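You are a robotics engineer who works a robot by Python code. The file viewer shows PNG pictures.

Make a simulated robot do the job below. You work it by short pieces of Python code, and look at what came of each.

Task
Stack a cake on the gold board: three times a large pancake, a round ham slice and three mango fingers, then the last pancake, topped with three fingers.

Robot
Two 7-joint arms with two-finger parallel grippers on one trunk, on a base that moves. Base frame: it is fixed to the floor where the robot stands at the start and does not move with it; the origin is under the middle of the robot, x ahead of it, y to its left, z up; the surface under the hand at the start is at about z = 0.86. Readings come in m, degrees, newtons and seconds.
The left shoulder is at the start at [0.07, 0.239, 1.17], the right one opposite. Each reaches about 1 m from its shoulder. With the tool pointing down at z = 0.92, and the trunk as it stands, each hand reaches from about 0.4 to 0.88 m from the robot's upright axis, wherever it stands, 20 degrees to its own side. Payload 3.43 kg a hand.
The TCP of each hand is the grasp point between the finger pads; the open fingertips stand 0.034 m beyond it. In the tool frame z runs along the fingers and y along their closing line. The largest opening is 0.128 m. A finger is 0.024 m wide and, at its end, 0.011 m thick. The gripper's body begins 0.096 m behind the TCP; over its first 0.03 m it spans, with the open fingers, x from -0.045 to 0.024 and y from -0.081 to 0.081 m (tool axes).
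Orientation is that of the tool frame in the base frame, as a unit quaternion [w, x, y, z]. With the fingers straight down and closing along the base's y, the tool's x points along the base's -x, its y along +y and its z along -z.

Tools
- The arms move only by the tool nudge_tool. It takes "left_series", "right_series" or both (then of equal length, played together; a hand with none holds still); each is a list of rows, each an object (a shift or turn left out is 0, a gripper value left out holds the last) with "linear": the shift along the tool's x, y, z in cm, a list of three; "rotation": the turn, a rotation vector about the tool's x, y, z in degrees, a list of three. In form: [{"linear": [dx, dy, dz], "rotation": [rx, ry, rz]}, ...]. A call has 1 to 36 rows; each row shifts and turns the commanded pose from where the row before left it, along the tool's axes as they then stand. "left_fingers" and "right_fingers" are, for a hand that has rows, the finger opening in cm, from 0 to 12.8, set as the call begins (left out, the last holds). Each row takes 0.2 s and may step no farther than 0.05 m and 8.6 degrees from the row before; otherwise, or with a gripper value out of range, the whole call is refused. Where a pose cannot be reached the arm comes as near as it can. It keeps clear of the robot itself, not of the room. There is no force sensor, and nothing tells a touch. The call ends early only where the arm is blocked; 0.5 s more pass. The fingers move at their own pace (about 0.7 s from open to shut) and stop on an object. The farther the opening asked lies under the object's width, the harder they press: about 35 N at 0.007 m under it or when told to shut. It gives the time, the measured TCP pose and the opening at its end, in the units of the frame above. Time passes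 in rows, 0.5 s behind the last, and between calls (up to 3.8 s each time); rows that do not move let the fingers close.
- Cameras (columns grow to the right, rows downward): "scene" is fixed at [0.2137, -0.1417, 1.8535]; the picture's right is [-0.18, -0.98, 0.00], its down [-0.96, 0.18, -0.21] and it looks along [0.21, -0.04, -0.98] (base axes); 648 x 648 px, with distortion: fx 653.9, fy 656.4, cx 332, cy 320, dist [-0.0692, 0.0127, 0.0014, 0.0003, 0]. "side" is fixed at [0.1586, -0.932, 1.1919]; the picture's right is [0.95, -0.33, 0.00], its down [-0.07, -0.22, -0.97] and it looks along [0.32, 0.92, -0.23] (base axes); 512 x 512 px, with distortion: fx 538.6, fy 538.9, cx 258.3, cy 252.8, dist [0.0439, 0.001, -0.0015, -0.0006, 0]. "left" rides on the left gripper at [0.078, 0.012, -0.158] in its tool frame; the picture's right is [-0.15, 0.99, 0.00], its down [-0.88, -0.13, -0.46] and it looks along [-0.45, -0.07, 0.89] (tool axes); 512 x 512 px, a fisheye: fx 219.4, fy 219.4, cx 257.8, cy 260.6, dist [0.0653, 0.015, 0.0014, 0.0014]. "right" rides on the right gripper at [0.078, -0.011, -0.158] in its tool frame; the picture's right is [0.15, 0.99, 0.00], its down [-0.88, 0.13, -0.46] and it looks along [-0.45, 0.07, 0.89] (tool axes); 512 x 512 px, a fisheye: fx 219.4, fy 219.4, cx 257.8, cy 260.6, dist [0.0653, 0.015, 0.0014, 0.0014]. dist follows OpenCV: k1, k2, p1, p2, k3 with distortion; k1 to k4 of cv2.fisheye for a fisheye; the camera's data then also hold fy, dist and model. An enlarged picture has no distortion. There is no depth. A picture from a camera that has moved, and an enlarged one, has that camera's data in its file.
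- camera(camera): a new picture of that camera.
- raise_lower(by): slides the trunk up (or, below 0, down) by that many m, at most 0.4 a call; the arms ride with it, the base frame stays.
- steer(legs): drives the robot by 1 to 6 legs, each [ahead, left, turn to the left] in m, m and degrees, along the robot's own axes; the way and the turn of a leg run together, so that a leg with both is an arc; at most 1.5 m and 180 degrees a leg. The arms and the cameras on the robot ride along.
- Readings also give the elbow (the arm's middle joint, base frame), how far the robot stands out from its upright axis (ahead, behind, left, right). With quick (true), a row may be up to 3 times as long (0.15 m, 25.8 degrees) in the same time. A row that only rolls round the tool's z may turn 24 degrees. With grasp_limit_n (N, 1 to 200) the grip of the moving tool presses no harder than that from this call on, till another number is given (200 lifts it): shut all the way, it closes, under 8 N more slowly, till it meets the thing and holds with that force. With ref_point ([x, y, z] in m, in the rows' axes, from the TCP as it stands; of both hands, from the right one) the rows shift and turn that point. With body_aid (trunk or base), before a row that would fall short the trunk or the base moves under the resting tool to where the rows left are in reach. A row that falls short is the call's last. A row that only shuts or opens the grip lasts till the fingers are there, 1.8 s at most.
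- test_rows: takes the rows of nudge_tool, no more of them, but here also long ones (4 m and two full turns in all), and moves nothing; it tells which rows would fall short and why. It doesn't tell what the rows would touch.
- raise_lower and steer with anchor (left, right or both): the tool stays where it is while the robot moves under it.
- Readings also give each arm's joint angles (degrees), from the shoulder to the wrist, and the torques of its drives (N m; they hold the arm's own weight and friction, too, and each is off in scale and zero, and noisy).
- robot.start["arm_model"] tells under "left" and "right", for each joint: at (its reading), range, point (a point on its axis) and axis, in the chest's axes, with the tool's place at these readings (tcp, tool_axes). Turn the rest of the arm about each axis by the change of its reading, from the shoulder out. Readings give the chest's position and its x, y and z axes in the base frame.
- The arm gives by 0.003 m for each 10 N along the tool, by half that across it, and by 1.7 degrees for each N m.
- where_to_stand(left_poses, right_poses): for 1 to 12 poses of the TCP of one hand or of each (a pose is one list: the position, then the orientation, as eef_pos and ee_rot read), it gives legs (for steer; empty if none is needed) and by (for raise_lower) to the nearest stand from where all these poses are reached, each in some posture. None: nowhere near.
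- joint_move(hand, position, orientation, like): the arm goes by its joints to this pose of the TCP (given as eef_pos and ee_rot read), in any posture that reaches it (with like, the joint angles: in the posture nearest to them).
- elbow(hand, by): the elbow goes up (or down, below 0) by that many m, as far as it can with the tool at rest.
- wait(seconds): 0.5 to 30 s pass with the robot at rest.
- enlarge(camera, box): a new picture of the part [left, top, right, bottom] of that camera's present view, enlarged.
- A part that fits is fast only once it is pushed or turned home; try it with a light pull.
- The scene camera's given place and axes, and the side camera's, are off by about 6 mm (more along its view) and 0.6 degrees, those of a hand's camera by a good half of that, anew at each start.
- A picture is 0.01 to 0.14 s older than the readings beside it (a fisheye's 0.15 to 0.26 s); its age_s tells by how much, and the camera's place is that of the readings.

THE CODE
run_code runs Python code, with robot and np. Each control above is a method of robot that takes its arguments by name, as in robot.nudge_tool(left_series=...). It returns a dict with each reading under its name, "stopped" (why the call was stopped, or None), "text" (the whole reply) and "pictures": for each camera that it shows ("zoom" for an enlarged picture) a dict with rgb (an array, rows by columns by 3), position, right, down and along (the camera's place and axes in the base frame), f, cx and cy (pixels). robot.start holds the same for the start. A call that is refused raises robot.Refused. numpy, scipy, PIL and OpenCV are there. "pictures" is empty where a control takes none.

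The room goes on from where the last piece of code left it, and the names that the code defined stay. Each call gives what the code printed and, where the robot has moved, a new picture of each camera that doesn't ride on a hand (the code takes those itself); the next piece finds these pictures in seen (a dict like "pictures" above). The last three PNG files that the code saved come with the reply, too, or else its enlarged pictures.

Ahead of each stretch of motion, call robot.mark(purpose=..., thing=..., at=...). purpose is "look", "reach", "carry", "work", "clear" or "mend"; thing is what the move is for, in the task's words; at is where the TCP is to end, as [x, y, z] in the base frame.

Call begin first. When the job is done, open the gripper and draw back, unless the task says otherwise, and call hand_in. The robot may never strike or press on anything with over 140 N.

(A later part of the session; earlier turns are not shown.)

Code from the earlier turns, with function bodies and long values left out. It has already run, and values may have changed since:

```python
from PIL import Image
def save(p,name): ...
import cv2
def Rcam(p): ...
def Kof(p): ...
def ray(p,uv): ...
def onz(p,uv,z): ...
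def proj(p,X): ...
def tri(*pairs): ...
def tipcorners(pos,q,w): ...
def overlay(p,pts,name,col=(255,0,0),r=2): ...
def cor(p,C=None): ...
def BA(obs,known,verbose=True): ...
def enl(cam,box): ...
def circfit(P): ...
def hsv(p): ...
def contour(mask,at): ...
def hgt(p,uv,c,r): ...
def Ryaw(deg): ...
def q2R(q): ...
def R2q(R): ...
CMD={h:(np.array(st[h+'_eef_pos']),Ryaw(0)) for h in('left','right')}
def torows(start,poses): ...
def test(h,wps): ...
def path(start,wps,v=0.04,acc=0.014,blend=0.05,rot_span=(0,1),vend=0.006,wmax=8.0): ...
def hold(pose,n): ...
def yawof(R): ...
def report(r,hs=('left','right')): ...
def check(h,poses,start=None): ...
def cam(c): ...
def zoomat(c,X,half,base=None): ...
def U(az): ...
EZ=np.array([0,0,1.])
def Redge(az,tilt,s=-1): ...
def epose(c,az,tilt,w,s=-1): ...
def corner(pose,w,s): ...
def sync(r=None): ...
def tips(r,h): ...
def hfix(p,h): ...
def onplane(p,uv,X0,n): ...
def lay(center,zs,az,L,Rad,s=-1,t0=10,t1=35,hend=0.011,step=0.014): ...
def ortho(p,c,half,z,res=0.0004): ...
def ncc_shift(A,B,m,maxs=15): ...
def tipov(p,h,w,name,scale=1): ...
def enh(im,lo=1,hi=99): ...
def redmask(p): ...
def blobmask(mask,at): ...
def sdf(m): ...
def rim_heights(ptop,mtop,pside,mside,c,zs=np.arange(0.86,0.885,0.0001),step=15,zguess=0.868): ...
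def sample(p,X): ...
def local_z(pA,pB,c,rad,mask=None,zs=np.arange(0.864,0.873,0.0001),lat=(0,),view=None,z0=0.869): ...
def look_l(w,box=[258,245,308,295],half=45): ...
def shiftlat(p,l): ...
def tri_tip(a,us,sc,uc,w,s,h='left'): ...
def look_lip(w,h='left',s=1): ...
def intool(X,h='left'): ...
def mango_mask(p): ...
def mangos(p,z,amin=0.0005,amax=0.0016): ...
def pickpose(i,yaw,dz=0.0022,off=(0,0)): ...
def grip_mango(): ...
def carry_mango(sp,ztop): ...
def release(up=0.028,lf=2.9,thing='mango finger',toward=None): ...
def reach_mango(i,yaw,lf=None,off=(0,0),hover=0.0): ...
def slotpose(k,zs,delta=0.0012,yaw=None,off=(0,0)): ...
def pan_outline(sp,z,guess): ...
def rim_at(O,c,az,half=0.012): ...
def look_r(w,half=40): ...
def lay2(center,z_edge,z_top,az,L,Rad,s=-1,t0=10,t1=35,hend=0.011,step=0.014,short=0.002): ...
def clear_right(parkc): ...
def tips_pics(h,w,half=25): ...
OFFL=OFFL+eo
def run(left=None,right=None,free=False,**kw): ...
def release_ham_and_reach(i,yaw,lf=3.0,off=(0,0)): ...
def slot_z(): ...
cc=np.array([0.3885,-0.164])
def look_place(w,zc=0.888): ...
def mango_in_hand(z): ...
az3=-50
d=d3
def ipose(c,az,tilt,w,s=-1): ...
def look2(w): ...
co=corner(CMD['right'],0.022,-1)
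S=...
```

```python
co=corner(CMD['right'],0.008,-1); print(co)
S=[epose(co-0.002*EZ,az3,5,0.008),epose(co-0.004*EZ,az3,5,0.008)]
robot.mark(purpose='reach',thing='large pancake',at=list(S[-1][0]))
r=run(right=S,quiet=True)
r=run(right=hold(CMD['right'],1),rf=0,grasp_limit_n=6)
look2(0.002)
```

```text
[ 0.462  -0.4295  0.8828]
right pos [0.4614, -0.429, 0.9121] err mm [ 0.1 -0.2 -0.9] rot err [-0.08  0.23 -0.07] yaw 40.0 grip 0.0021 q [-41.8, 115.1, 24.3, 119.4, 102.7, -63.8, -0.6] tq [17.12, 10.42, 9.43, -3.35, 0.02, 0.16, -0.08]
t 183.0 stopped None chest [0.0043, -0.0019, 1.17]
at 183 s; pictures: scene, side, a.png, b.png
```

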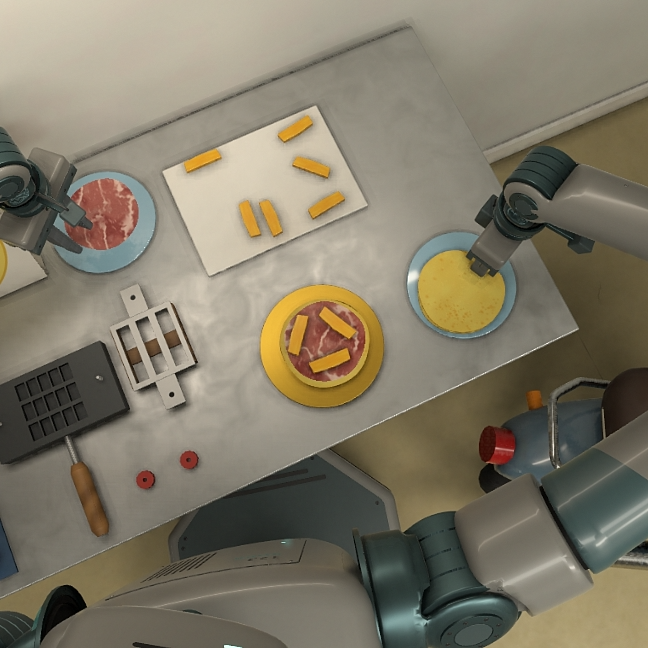

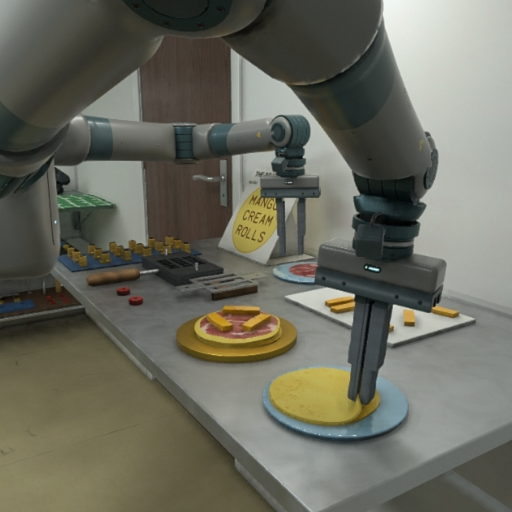

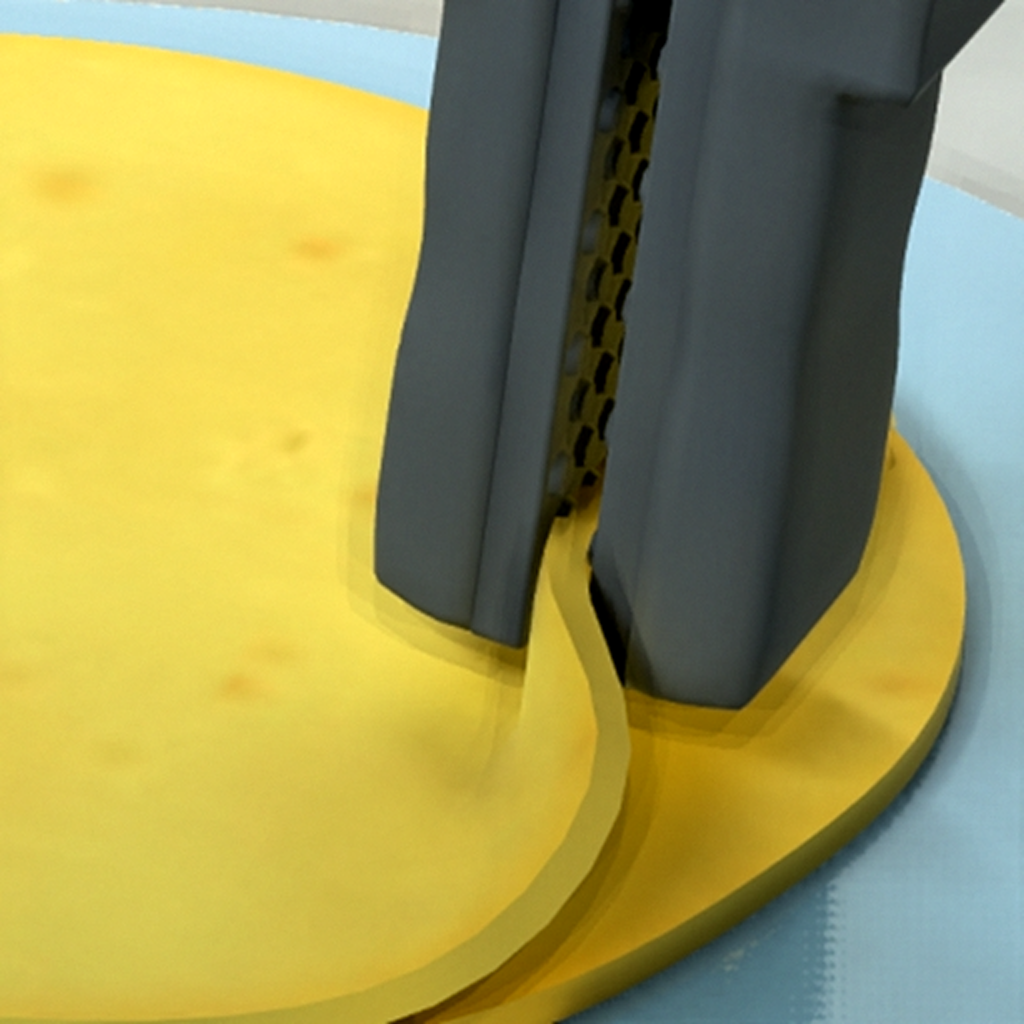

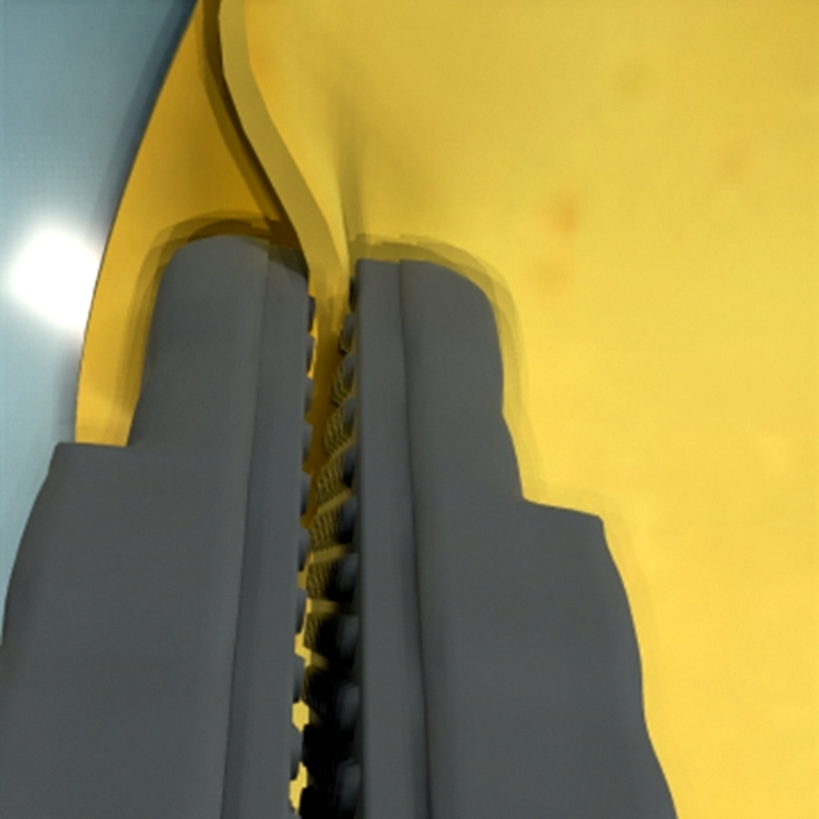

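```python
p=CMD['right'][0]; tipc=corner(CMD['right'],0,-1)
top=epose(np.r_[tipc[:2],0.8716+0.152]-0.070*d,az3,6,0)
T=path(CMD['right'],[p+0.05*EZ-0.012*d,top],v=0.024,acc=0.006)
assert check('right',T)
robot.mark(purpose='carry',thing='large pancake',at=list(top[0]))
r=run(right=T)
tipc=corner(CMD['right'],0,-1); print(tipc)
b=zoomat('side',tipc-0.07*EZ,75); save(b,'a.png')
```

```text
right 11 every row is in reach
right pos [0.4136, -0.3745, 1.0567] err mm [-3.1  1.1 -0.7] rot err [-0.28  0.04 -0.18] yaw 40.0 grip 0.0021 q [-23.0, 116.9, 29.5, 127.3, 117.9, -77.8, 6.0] tq [14.17, 12.15, 9.36, -4.32, 0.06, 0.01, -0.23]
t 185.7 stopped None chest [0.0032, -0.0014, 1.1684]
[ 0.4144 -0.3729  1.0236]
at 186 s; pictures: scene, side, a.png
```

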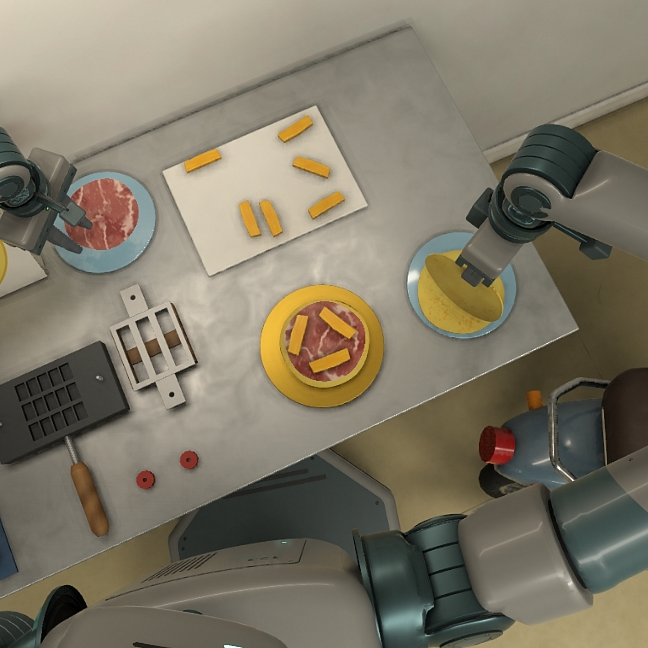

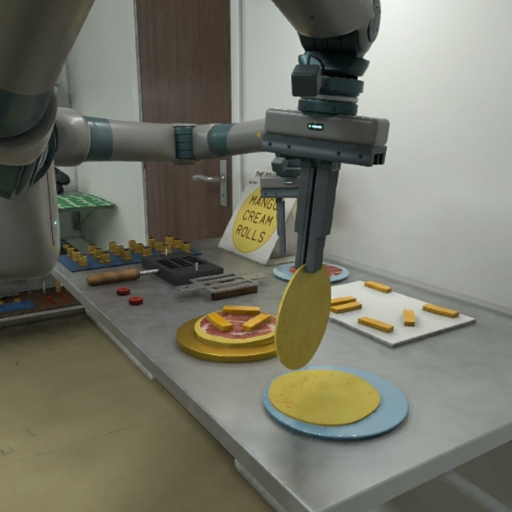

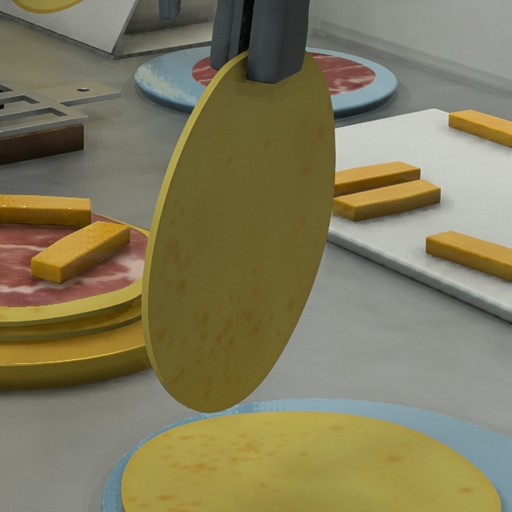

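```python
pb=shiftlat(cor(b),-0.0006)
def onplane(p,uv,X0,n):
    uv=np.array(uv,float); o=np.array(p['position']); A=onz(p,uv,0.0); v=A-o
    t=((X0-o)@n)/(v@n); return o+v*t[:,None]
pts=[(210,412),(180,402),(160,380),(149,340),(148,290),(156,230),(176,170),(205,105),(326,80),(335,130),(335,180),(329,235),(313,290),(290,342),(262,382),(235,406)]
Q=onplane(pb,pts,tipc-0.001*d,d); lat=U(az3+90)
uv=np.c_[(Q-tipc)@lat,(Q-tipc)[:,2]]; print(uv.round(4)); print(circfit(uv))
sc1=enl('scene',[250,275,395,420]); aS=enl('side',[185,270,285,370]); save(sc1,'a.png'); Image.fromarray(cv2.resize(aS['rgb'],None,fx=2,fy=2)).save('b.png')
```

```text
[[-0.0322 -0.1159]
 [-0.0542 -0.1033]
 [-0.0682 -0.0899]
 [-0.0758 -0.0731]
 [-0.0766 -0.0558]
 [-0.0717 -0.0372]
 [-0.0587 -0.021 ]
 [-0.0391 -0.0042]
 [ 0.0589 -0.0188]
 [ 0.0688 -0.0409]
 [ 0.0703 -0.0614]
 [ 0.0661 -0.0824]
 [ 0.0524 -0.1002]
 [ 0.0326 -0.1141]
 [ 0.009  -0.1209]
 [-0.0128 -0.1215]]
(array([-0.0022, -0.0554]), np.float64(0.07047436879209301), np.float64(0.007341843476699417))
at 187 s; pictures: a.png, b.png
```

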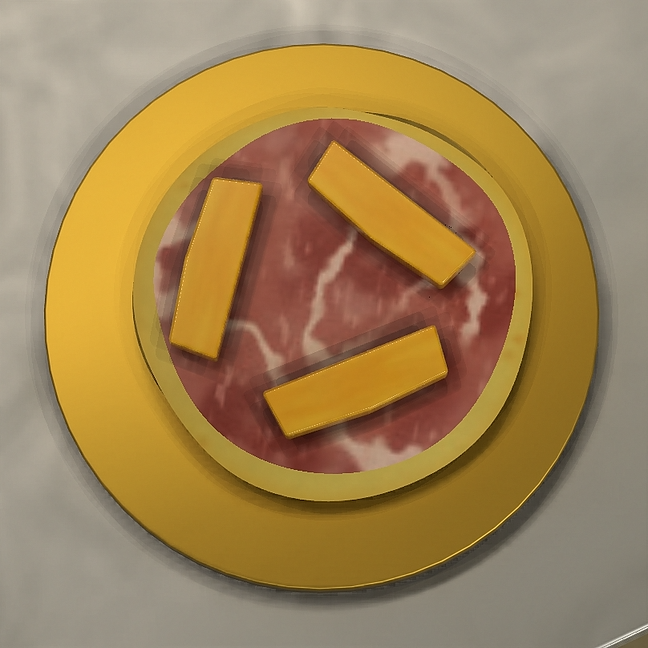

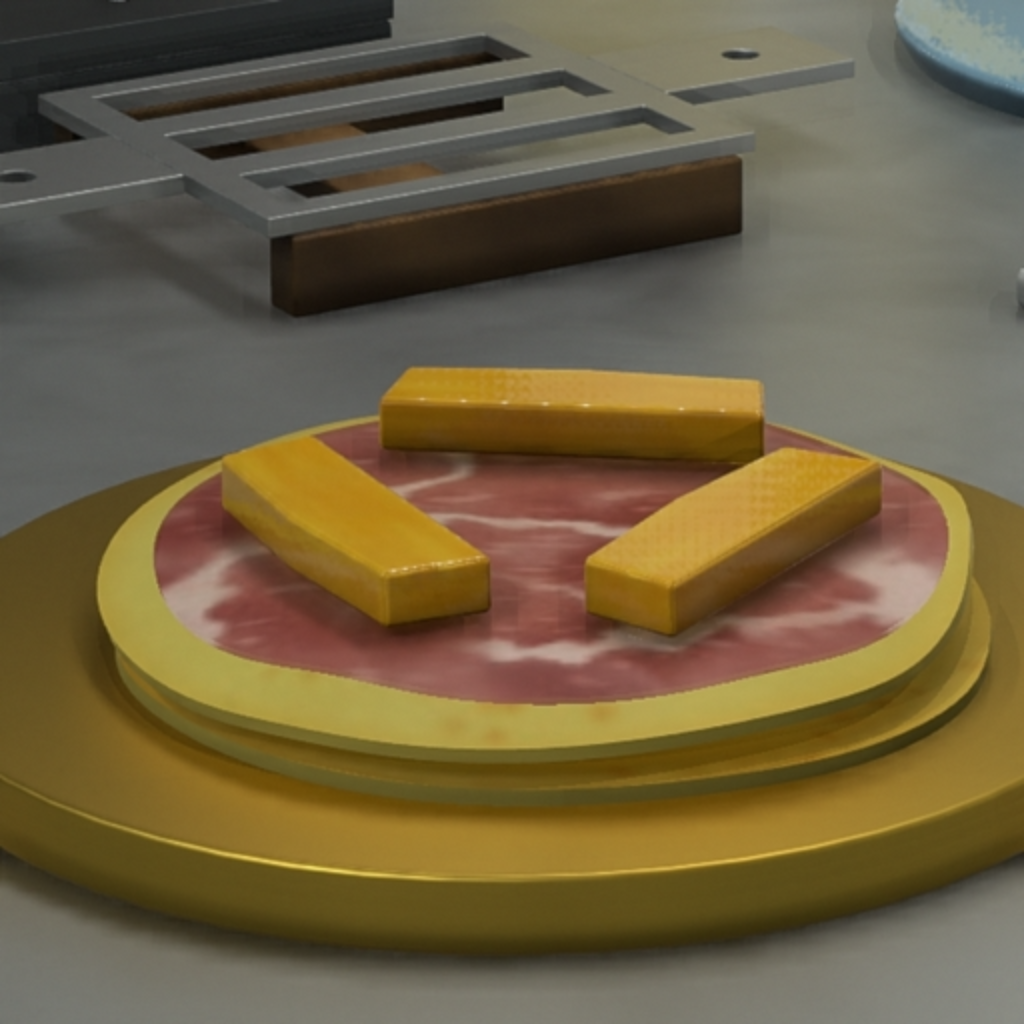

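```python
P=cor(sc1)
def fitpx(P,pts,z): 
    X=onz(P,np.array(pts,float),z); return circfit(X[:,:2])
print('board',fitpx(P,[(46,317),(598,317),(322,44),(322,591),(127,123),(517,512),(128,511),(517,124)],0.871))
print('p2',fitpx(P,[(134,290),(533,300),(335,106),(330,501),(190,165),(475,445),(195,442),(472,165)],0.882))
print('ham2',fitpx(P,[(155,290),(515,290),(335,118),(330,473),(205,172),(462,420),(208,425),(463,172)],0.886))
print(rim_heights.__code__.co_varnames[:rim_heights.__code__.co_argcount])
for a_ in(160,150,170,-20):
    print(a_,local_z(cor(sc1),cor(aS),np.array([0.387,-0.165])+0.057*U(a_)[:2],0.008,lat=(-0.0016,),zs=np.arange(0.878,0.892,0.0002),z0=0.885))
print(OFFL, cc, cc_true)
```

```text
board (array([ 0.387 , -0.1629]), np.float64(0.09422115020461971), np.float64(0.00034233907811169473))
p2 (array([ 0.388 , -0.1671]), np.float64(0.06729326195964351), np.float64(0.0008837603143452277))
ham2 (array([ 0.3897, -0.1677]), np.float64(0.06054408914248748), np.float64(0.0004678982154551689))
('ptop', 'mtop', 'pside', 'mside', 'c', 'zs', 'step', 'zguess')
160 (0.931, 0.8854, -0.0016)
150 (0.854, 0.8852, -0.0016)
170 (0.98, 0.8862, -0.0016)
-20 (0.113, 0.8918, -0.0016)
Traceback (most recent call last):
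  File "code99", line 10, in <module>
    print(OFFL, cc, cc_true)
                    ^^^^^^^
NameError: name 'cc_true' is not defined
at 187 s; pictures: none, as the robot has not moved
```

```python
az=-20; d=U(az)
LP=lay2(np.array([0.3905,-0.1635]),0.8835,0.897,az,0.125,0.0665,hend=0.0105)
for q in LP: print(corner(q,0,-1), end=' ')
p=CMD['right'][0]; w1=LP[0][0]-0.012*d+0.018*EZ
w0=p+(w1-p)*0.3; w0[2]=w1[2]+0.006
T=path(CMD['right'],[w0,w1,LP[0]],v=0.035,acc=0.008,vend=0.008,blend=0.06)
print(len(T),len(LP)); 
for q in T: print(corner(q,0,-1))
assert check('right',T+LP[1:])
robot.mark(purpose='carry',thing='large pancake',at=list(LP[-1][0]))
r=run(right=T+LP[1:7])
aS=enl('side',[175,230,305,360]); Image.fromarray(cv2.resize(aS['rgb'],None,fx=1.6,fy=1.6)).save('a.png'); sc1=enl('scene',[250,275,395,420]); save(sc1,'b.png')
```

```text
[ 0.315  -0.136   1.0224] [ 0.3216 -0.1384  1.0137] [ 0.3316 -0.1421  1.0051] [ 0.3435 -0.1464  0.9992] [ 0.3551 -0.1506  0.9929] [ 0.3661 -0.1546  0.9854] [ 0.3764 -0.1584  0.977 ] [ 0.3863 -0.162   0.968 ] [ 0.3959 -0.1655  0.9586] [ 0.4054 -0.1689  0.949 ] [ 0.4145 -0.1722  0.9392] [ 0.4234 -0.1755  0.929 ] [ 0.4319 -0.1786  0.9186] [ 0.4379 -0.1807  0.9112] [ 0.4408 -0.1818  0.9075] 12 15
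[ 0.4121 -0.3682  1.0251]
[ 0.4069 -0.3569  1.0286]
[ 0.3986 -0.3389  1.0339]
[ 0.3871 -0.3139  1.0395]
[ 0.3735 -0.2839  1.0434]
[ 0.3597 -0.2537  1.0444]
[ 0.3459 -0.2236  1.0435]
[ 0.3322 -0.1935  1.0425]
[ 0.3199 -0.1659  1.041 ]
[ 0.3118 -0.145   1.0373]
[ 0.3112 -0.1346  1.0287]
[ 0.315  -0.136   1.0224]
right 26 every row is in reach
right pos [0.3869, -0.1612, 1.0083] err mm [-1.1  1.4 -0.4] rot err [-0.15 -0.07 -0.11] yaw 70.0 grip 0.0021 q [-55.1, 140.7, 56.7, 128.5, 128.9, -65.7, -1.2] tq [21.94, 1.94, 7.48, -4.23, 0.25, 0.12, -0.16]
t 191.2 stopped None chest [0.0044, 0.001, 1.1695]
at 192 s; pictures: scene, side, a.png, b.png
```

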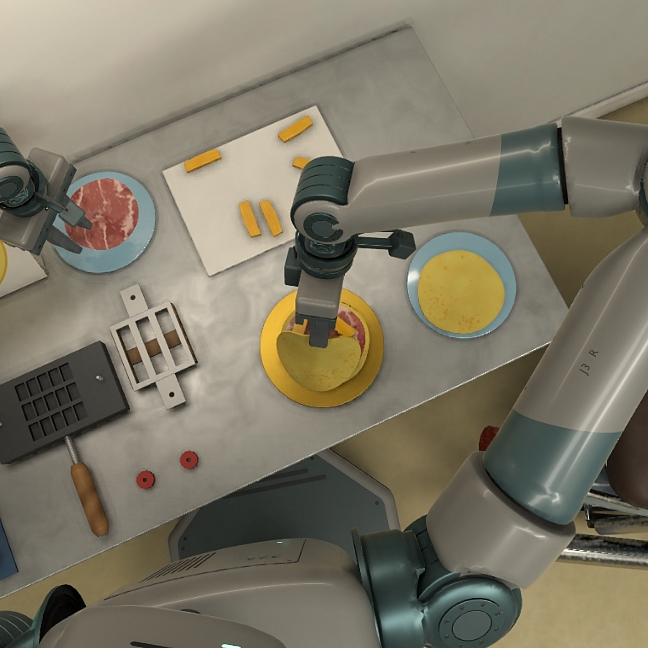

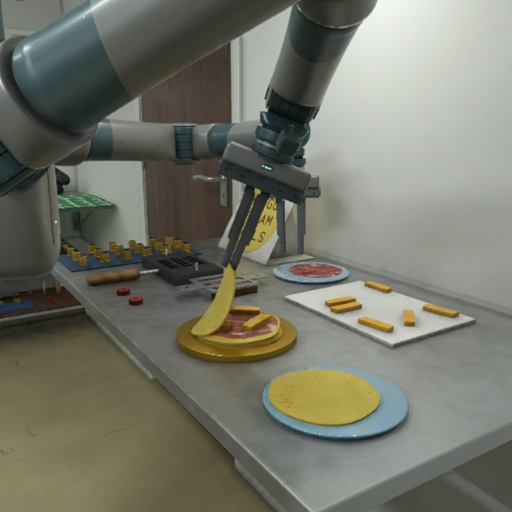

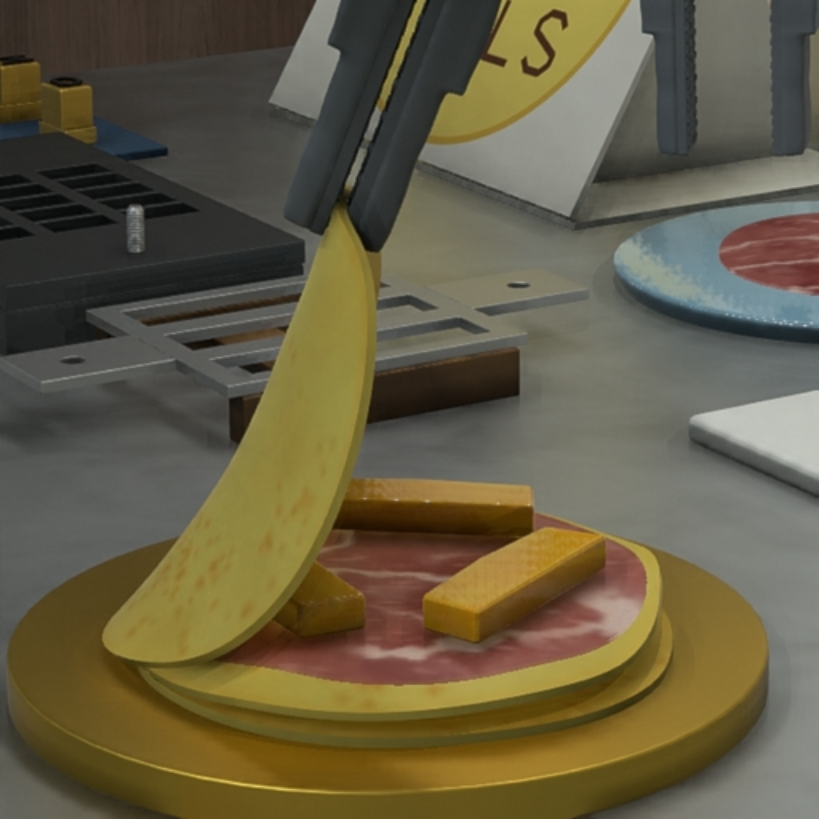

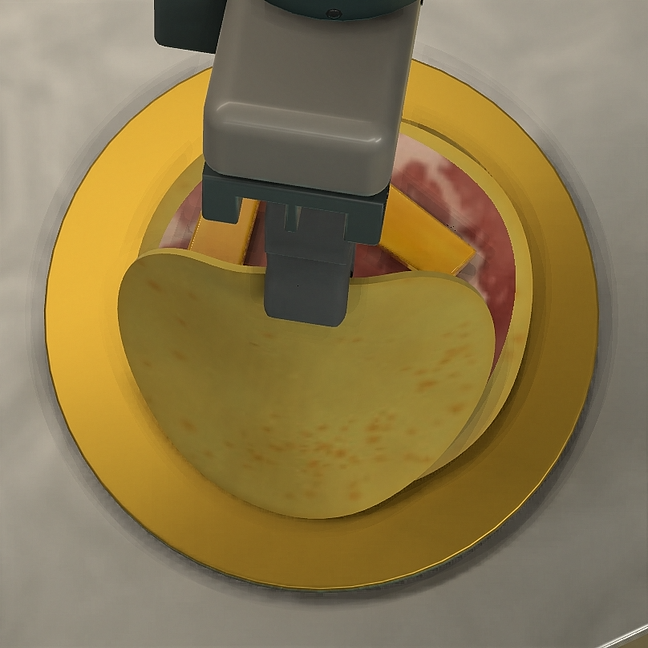

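```python
P=cor(sc1); c2=np.array([0.3885,-0.166,0]); lat=U(70)
for nm,u,z in(('edge',(318,518),0.888),('L',(119,300),0.935),('R',(495,335),0.925),('Lb',(200,468),0.892),('Rb',(420,478),0.888)):
    X=onz(P,np.array([u],float),z)[0]; print(nm,X,'along',round((X-c2)@d,4),'lat',round((X-c2)@lat,4))
X=corner(CMD['right'],0,-1); print('tip',(X-c2)@d,(X-c2)@lat)
```

```text
edge 0.3165311319567781 along -0.2327 lat 0.4288
L 0.3917560886694378 along -0.1877 lat 0.5252
R 0.35919911195229043 along -0.2072 lat 0.4835
Lb 0.3397543724263563 along -0.2188 lat 0.4586
Rb 0.32299633863705296 along -0.2288 lat 0.4371
tip -0.013957296157582717 0.0030332718386161255
at 192 s; pictures: none, as the robot has not moved
```

```python
for nm,u,z in(('edge',(318,518),0.888),('L',(119,300),0.935),('R',(495,335),0.925),('Lb',(200,468),0.892),('Rb',(420,478),0.888)):
    X=onz(P,np.array([u],float),z).reshape(-1); print(nm,X,'along',round((X-c2)@d,4),'lat',round((X-c2)@lat,4))
hh=cam('right'); z=zoomat('right',np.array([0.355,-0.153,0.91]),90,hh); save(z,'a.png')
```

```text
edge [ 0.3165 -0.1481  0.888 ] along -0.0738 lat -0.0078
L [ 0.3918 -0.0987  0.935 ] along -0.0199 lat 0.0643
R [ 0.3592 -0.2147  0.925 ] along -0.0109 lat -0.0558
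Lb [ 0.3398 -0.113   0.892 ] along -0.0639 lat 0.0331
Rb [ 0.323  -0.1836  0.888 ] along -0.0555 lat -0.039
at 192 s; pictures: a.png
```

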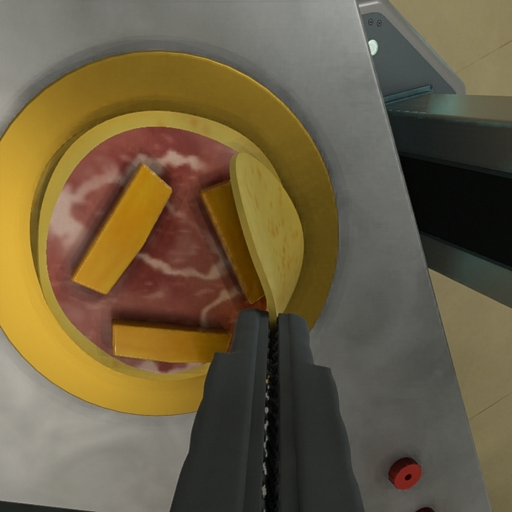

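```python
t6=corner(CMD['right'],0,-1)
def tilt_of(R): return np.degrees(np.arccos(-R[2,2]))
tl=tilt_of(CMD['right'][1]); print(tl)
S=[epose(t6+0.006*d-0.0012*lat+0.001*EZ,az,tl+1,0),epose(t6+0.014*d-0.0028*lat+0.001*EZ,az,tl+2.5,0),epose(t6+0.020*d-0.0035*lat,az,tl+3.5,0)]
assert check('right',S)
robot.mark(purpose='carry',thing='large pancake',at=list(LP[-1][0]))
r=run(right=S)
aS=enl('side',[175,230,305,360]); Image.fromarray(cv2.resize(aS['rgb'],None,fx=1.6,fy=1.6)).save('a.png'); sc1=enl('scene',[250,275,395,420]); save(sc1,'b.png')
```

```text
21.284046692607
right 3 every row is in reach
right pos [0.4069, -0.1736, 1.0074] err mm [-0.5 -0.2 -0.5] rot err [-0.05  0.12 -0.09] yaw 70.0 grip 0.0021 q [-57.3, 139.3, 56.6, 123.1, 132.0, -69.6, -7.3] tq [24.64, 2.4, 9.27, -3.96, 0.21, 0.12, -0.11]
t 193.1 stopped None chest [0.0045, 0.0008, 1.1695]
at 193 s; pictures: scene, side, a.png, b.png
```

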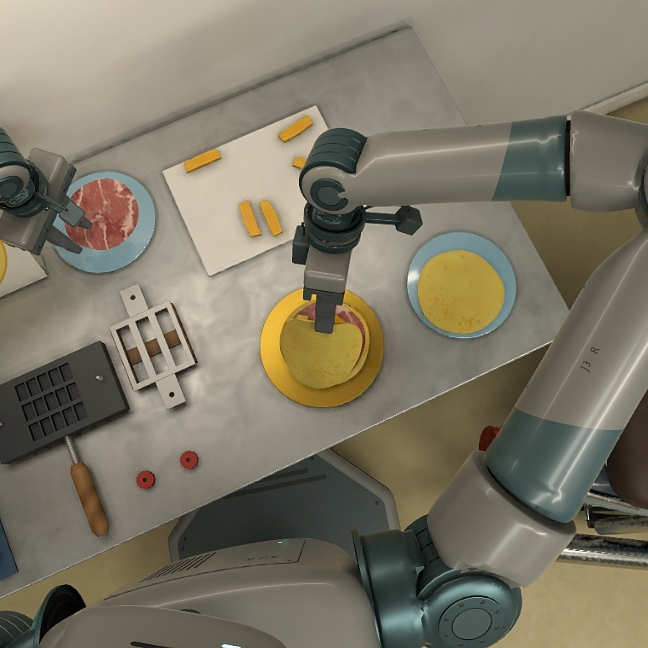

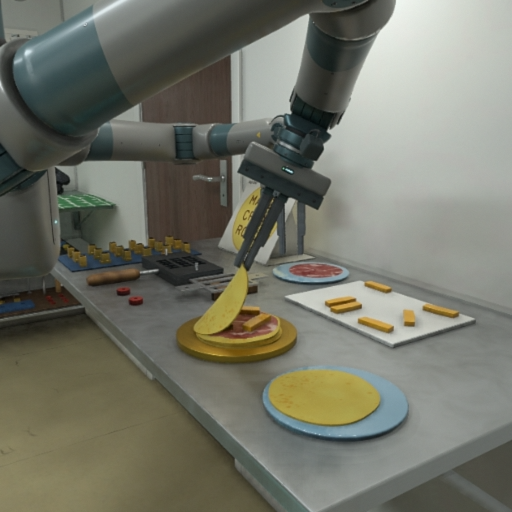

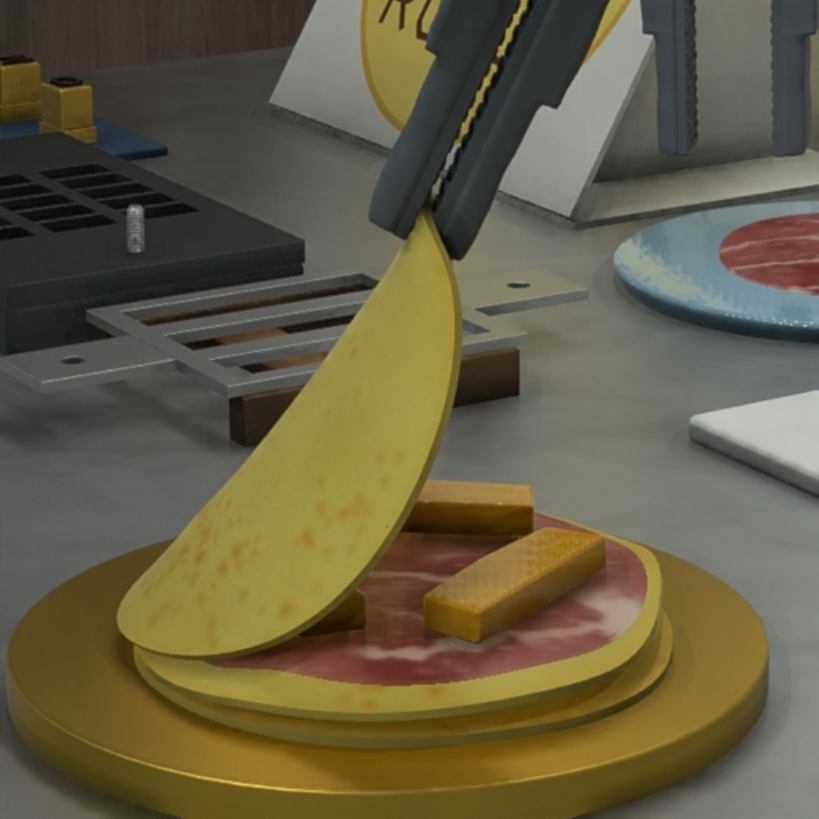

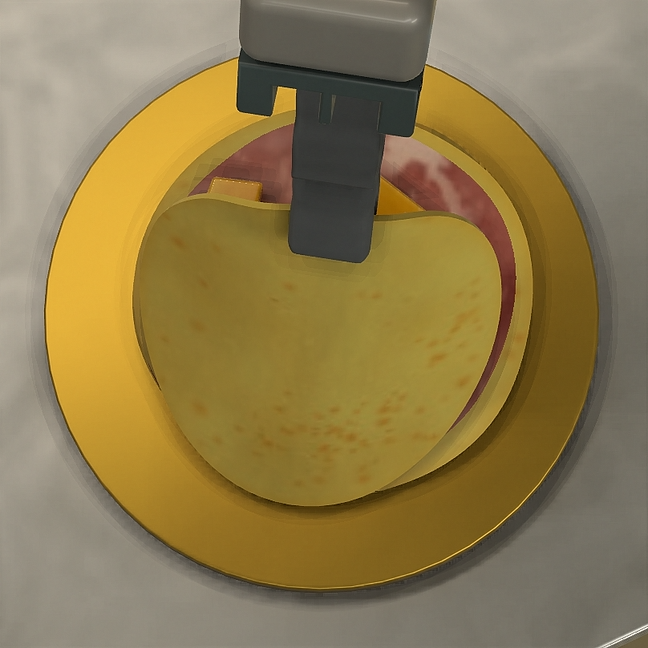

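```python
A3=np.r_[np.array([0.3905,-0.1635])-0.0665*d[:2],0]
K=[(0.078,0.974,-0.005,26),(0.086,0.964,-0.0058,27.5),(0.0935,0.952,-0.0058,29),(0.101,0.939,-0.0053,30.5),(0.108,0.927,-0.005,32),(0.114,0.9165,-0.0047,33.5),(0.1182,0.910,-0.0045,34.5),(0.120,0.9075,-0.0045,35)]
S=[epose(A3+u*d+l*lat+z*EZ,az,t,0) for u,z,l,t in K]
assert check('right',S)
robot.mark(purpose='carry',thing='large pancake',at=list(S[-1][0]))
r=run(right=S)
aS=enl('side',[185,255,295,365]); Image.fromarray(cv2.resize(aS['rgb'],None,fx=1.8,fy=1.8)).save('a.png'); sc1=enl('scene',[250,275,395,420]); save(sc1,'b.png')
```

```text
right 8 every row is in reach
right pos [0.4569, -0.1935, 0.9347] err mm [-0.7 -0.8 -0.7] rot err [-0.21  0.06  0.08] yaw 70.0 grip 0.0021 q [-66.4, 142.7, 48.7, 107.5, 138.0, -71.0, -25.3] tq [26.92, 1.93, 8.69, -3.76, 0.33, -0.17, -0.11]
t 195.2 stopped None chest [0.0053, 0.0001, 1.1703]
at 195 s; pictures: scene, side, a.png, b.png
```

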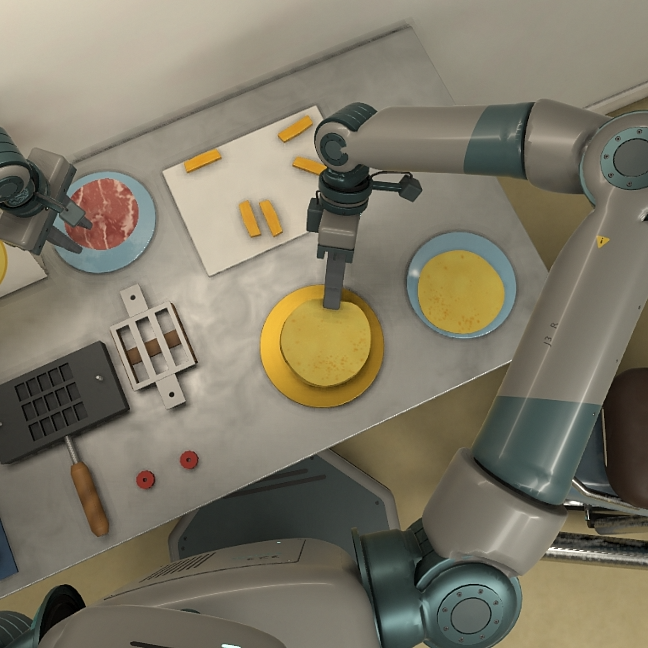

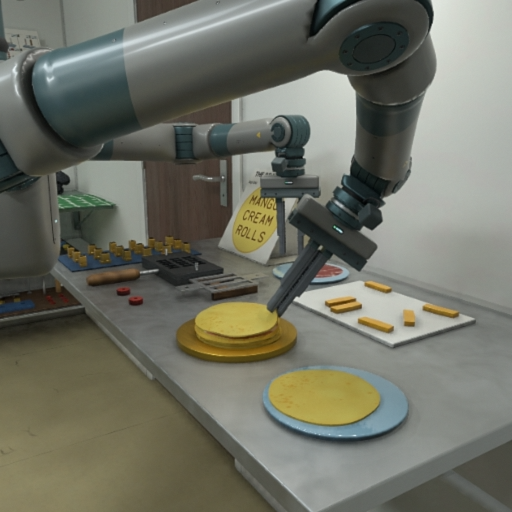

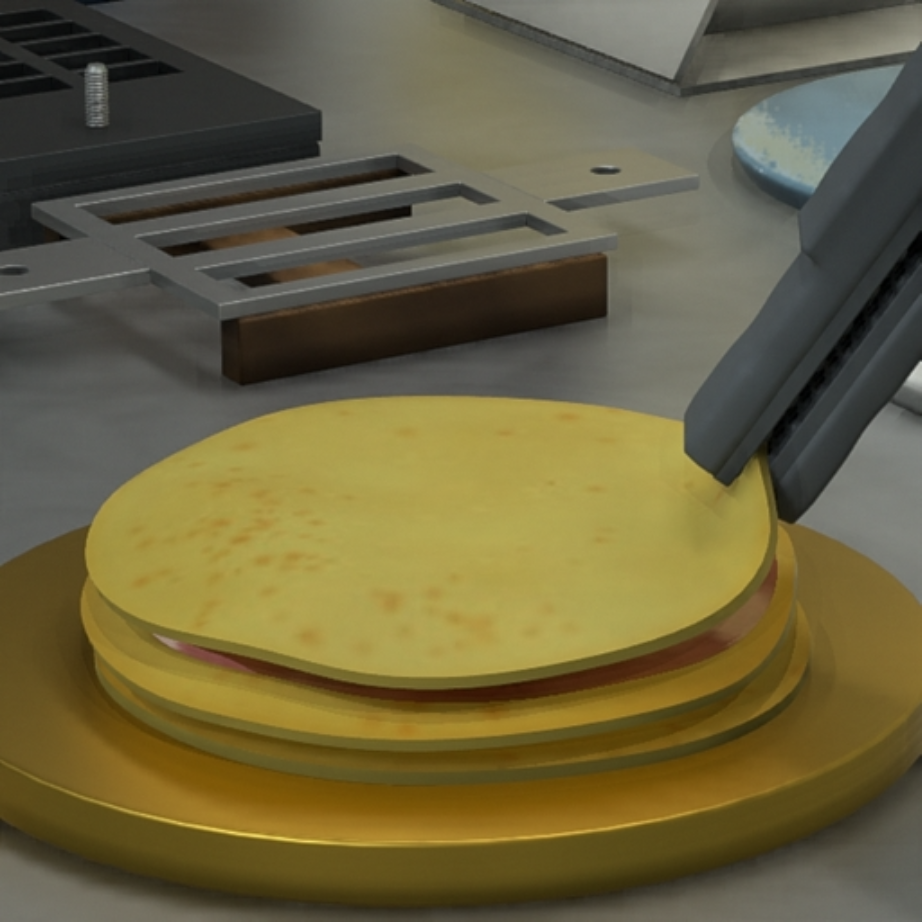

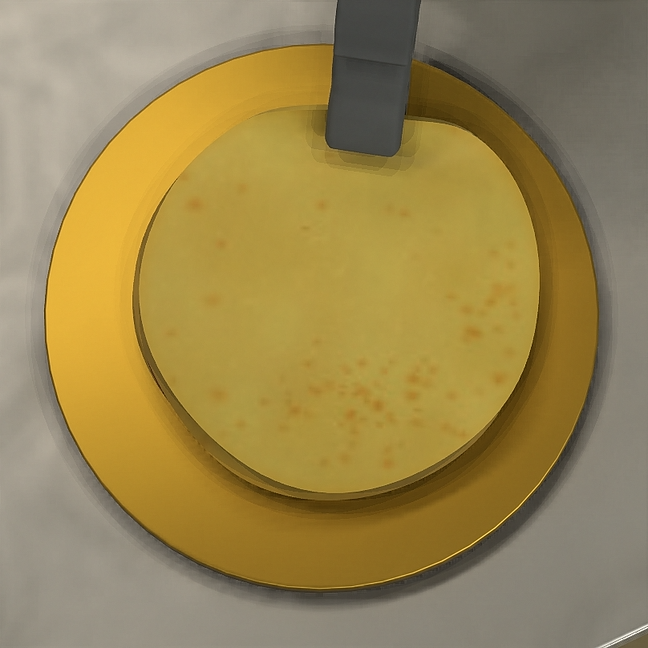

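```python
p,R=CMD['right']
park=epose(np.r_[0.432,-0.392,0.95]+0.072*U(-50),-50,5,0.03)
C=hold((p,R),1)+path(CMD['right'],[p+0.016*d+0.010*EZ,p+0.025*d+0.055*EZ,park],v=0.04,acc=0.009,blend=0.04,rot_span=(0.08,1))
assert check('right',C)
robot.mark(purpose='clear',thing='large pancake',at=list(park[0]))
r=run(right=C,rf=0.9,grasp_limit_n=8)
aS=enl('side',[185,262,285,362]); Image.fromarray(cv2.resize(aS['rgb'],None,fx=1.8,fy=1.8)).save('a.png'); sc1=enl('scene',[250,275,395,420]); save(sc1,'b.png')
hs=zoomat('scene',np.array([0.655,0.146,0.867]),60); save(hs,'c.png')
```

```text
right 13 every row is in reach
right pos [0.4693, -0.4377, 0.9845] err mm [-1.3  0.3 -0.7] rot err [-0.04  0.12  0.07] yaw 40.0 grip 0.0082 q [-35.3, 113.6, 29.0, 116.7, 108.9, -74.4, -3.9] tq [17.12, 11.01, 9.17, -3.92, -0.13, 0.04, -0.08]
t 198.6 stopped None chest [0.0043, 0.0002, 1.1695]
at 199 s; pictures: scene, side, a.png, b.png, c.png
```

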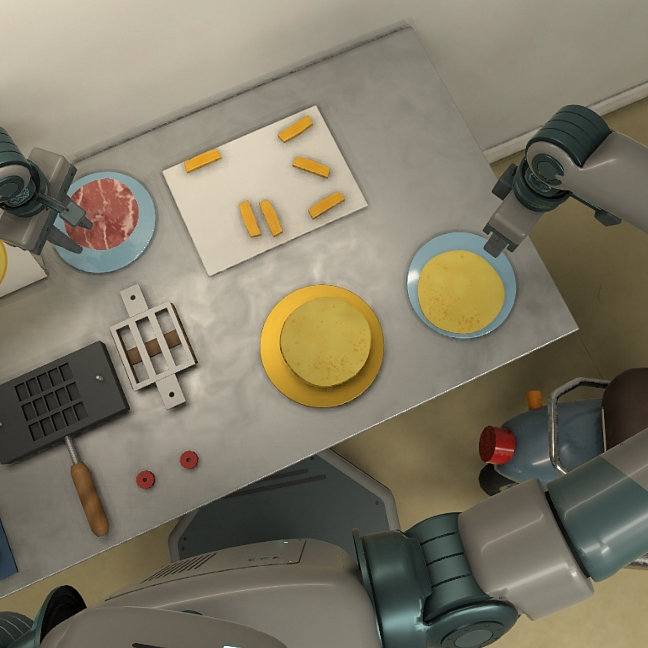

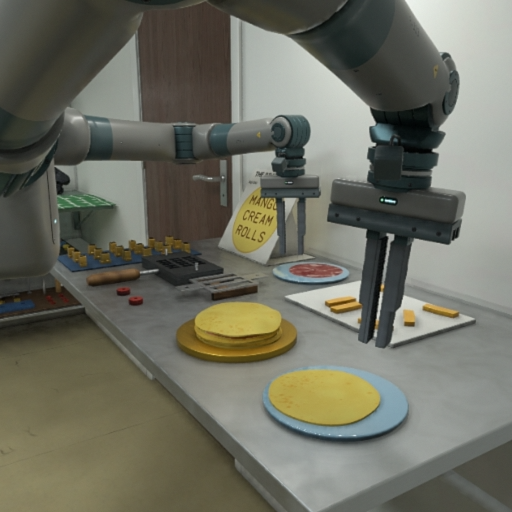

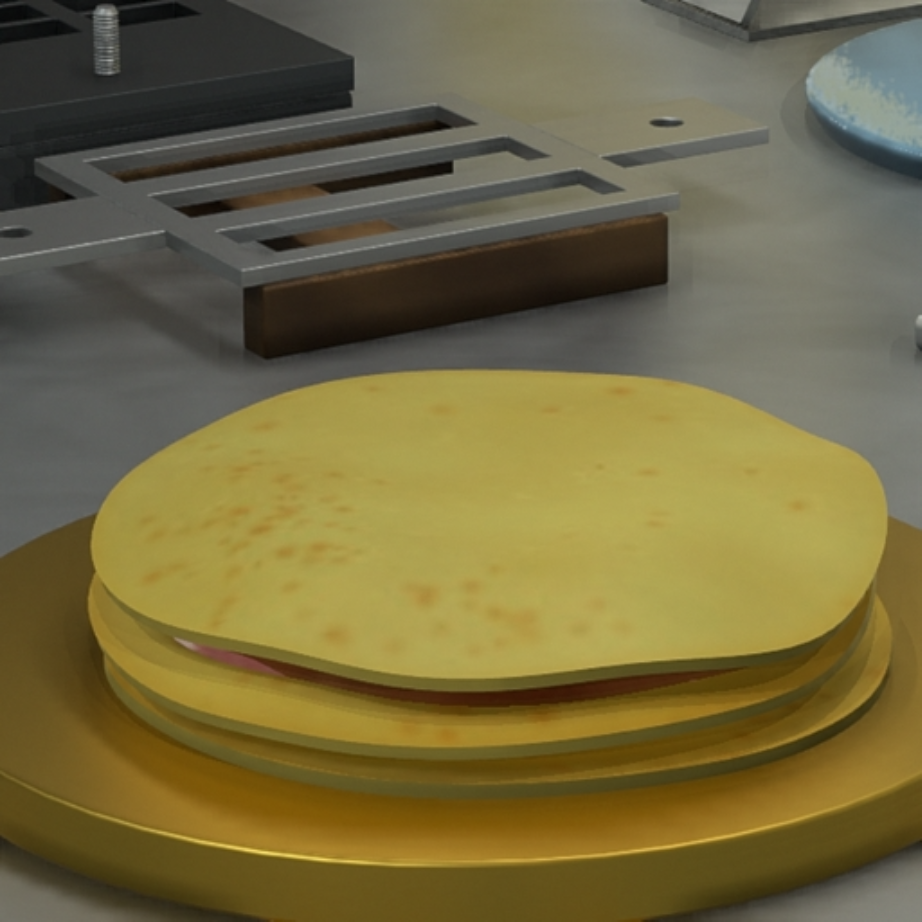

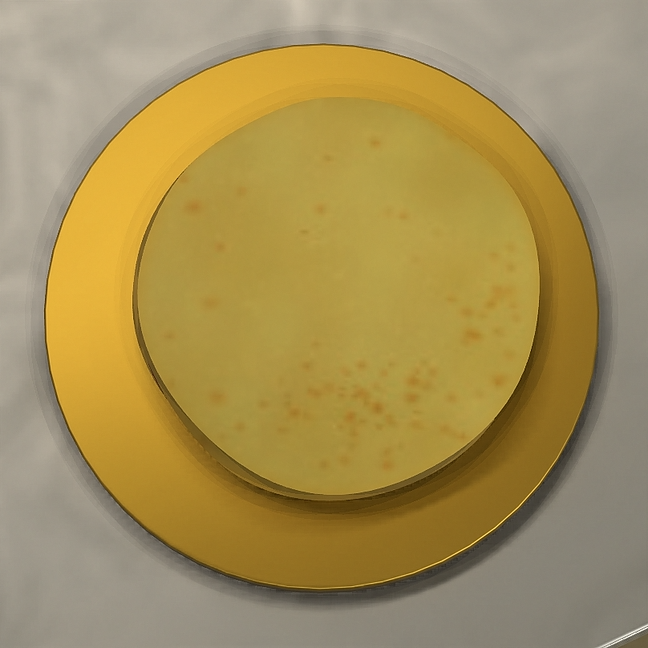

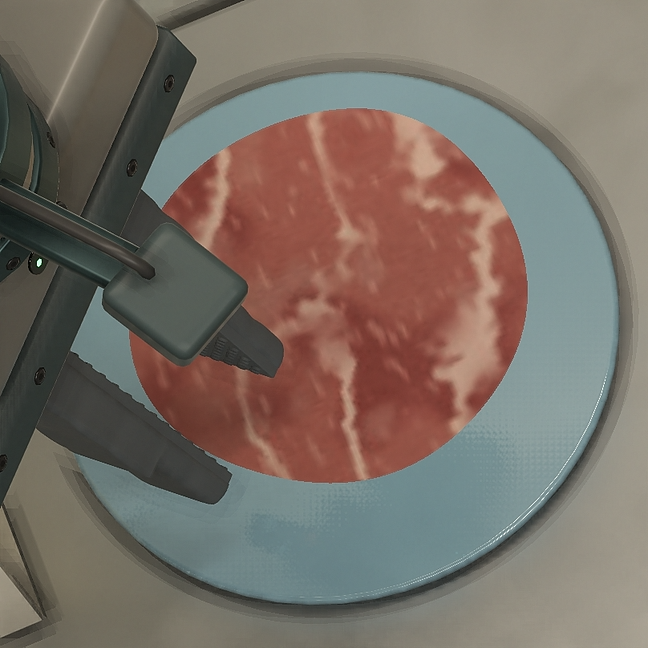

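```python
Ph=cor(hs)
pts=[(130,350),(140,385),(165,420),(200,448),(250,470),(300,481),(340,483),(400,470),(450,440),(500,385),(527,295),(510,215),(470,155),(420,120),(360,108),(300,117),(240,140),(190,180),(165,212)]
X=onz(Ph,np.array(pts,float),0.8666); hc3,rh3,res=circfit(X[:,:2]); print(hc3,rh3,res)
for x in X: v=x[:2]-hc3; print(round(np.degrees(np.arctan2(v[1],v[0]))),round(np.linalg.norm(v),4),end=' | ')
hsd=zoomat('side',np.r_[hc3,0.875],45); save(hsd,'a.png')
print(); print(local_z(Ph,cor(hsd),hc3+np.array([0,-0.02]),0.025,lat=(-0.0012,),zs=np.arange(0.862,0.871,0.0001),z0=0.8666))
hh=cam('left'); z=zoomat('left',np.r_[hc3,0.8666]+0.04*U(150),70,hh); save(z,'b.png')
```

```text
[0.6653 0.1453] 0.06087007325764752 0.0017223364582212228
95 0.0621 | 106 0.0626 | 119 0.0618 | 133 0.0606 | 149 0.0595 | 165 0.0597 | 176 0.0607 | -167 0.0616 | -150 0.0613 | -129 0.0612 | -101 0.0604 | -75 0.0597 | -52 0.0611 | -33 0.0625 | -15 0.0621 | 2 0.0604 | 21 0.0602 | 39 0.0596 | 51 0.0595 | 
(0.988, 0.8668, -0.0012)
at 199 s; pictures: a.png, b.png
```

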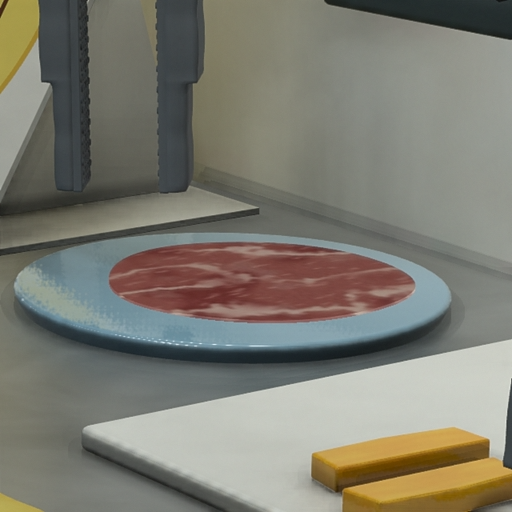

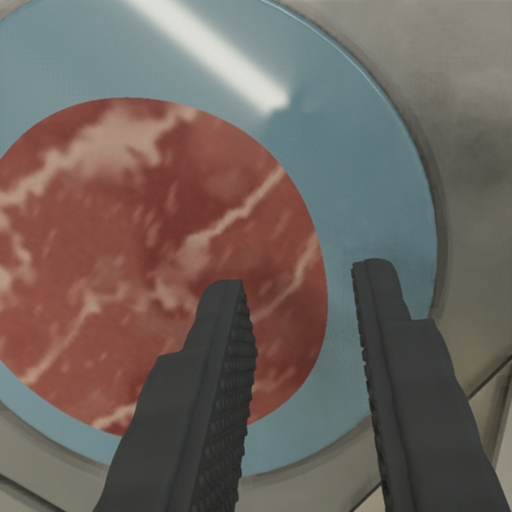

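```python
azh=150; dh=U(azh); Wh=0.030
cih=np.r_[hc3,0.8680]+(0.0596+0.0035-Wh)*dh
g=ipose(cih,azh,2.0,Wh,1); print(corner(g,Wh,1),corner(g,-Wh,1))
T=path(CMD['left'],[g[0]+0.015*EZ,g],v=0.016,acc=0.006,vend=0.0012,blend=0.01)
print(len(T)); assert check('left',T)
robot.mark(purpose='reach',thing='round ham slice',at=list(g[0]))
r=run(left=T)
a,s_=tips_pics('left',Wh)
hh=cam('left'); z=zoomat('left',corner(CMD['left'],Wh,1)-0.012*dh,40,hh); save(z,'b.png')
```

```text
[0.6107 0.1768 0.867 ] [0.6367 0.1618 0.868 ]
5
left 5 every row is in reach
left pos [0.6222, 0.1714, 0.9016] err mm [-0.5  1.5  0.1] rot err [ 0.01  0.23 -0.1 ] yaw 60.0 grip 0.0295 q [82.2, 35.8, -83.1, 100.1, -97.1, 91.7, -56.4] tq [23.59, 0.86, 6.64, -0.29, -0.01, -0.02, 0.04]
t 199.9 stopped None chest [0.0044, 0.0001, 1.1695]
at 200 s; pictures: scene, side, a.png, c.png, b.png
```

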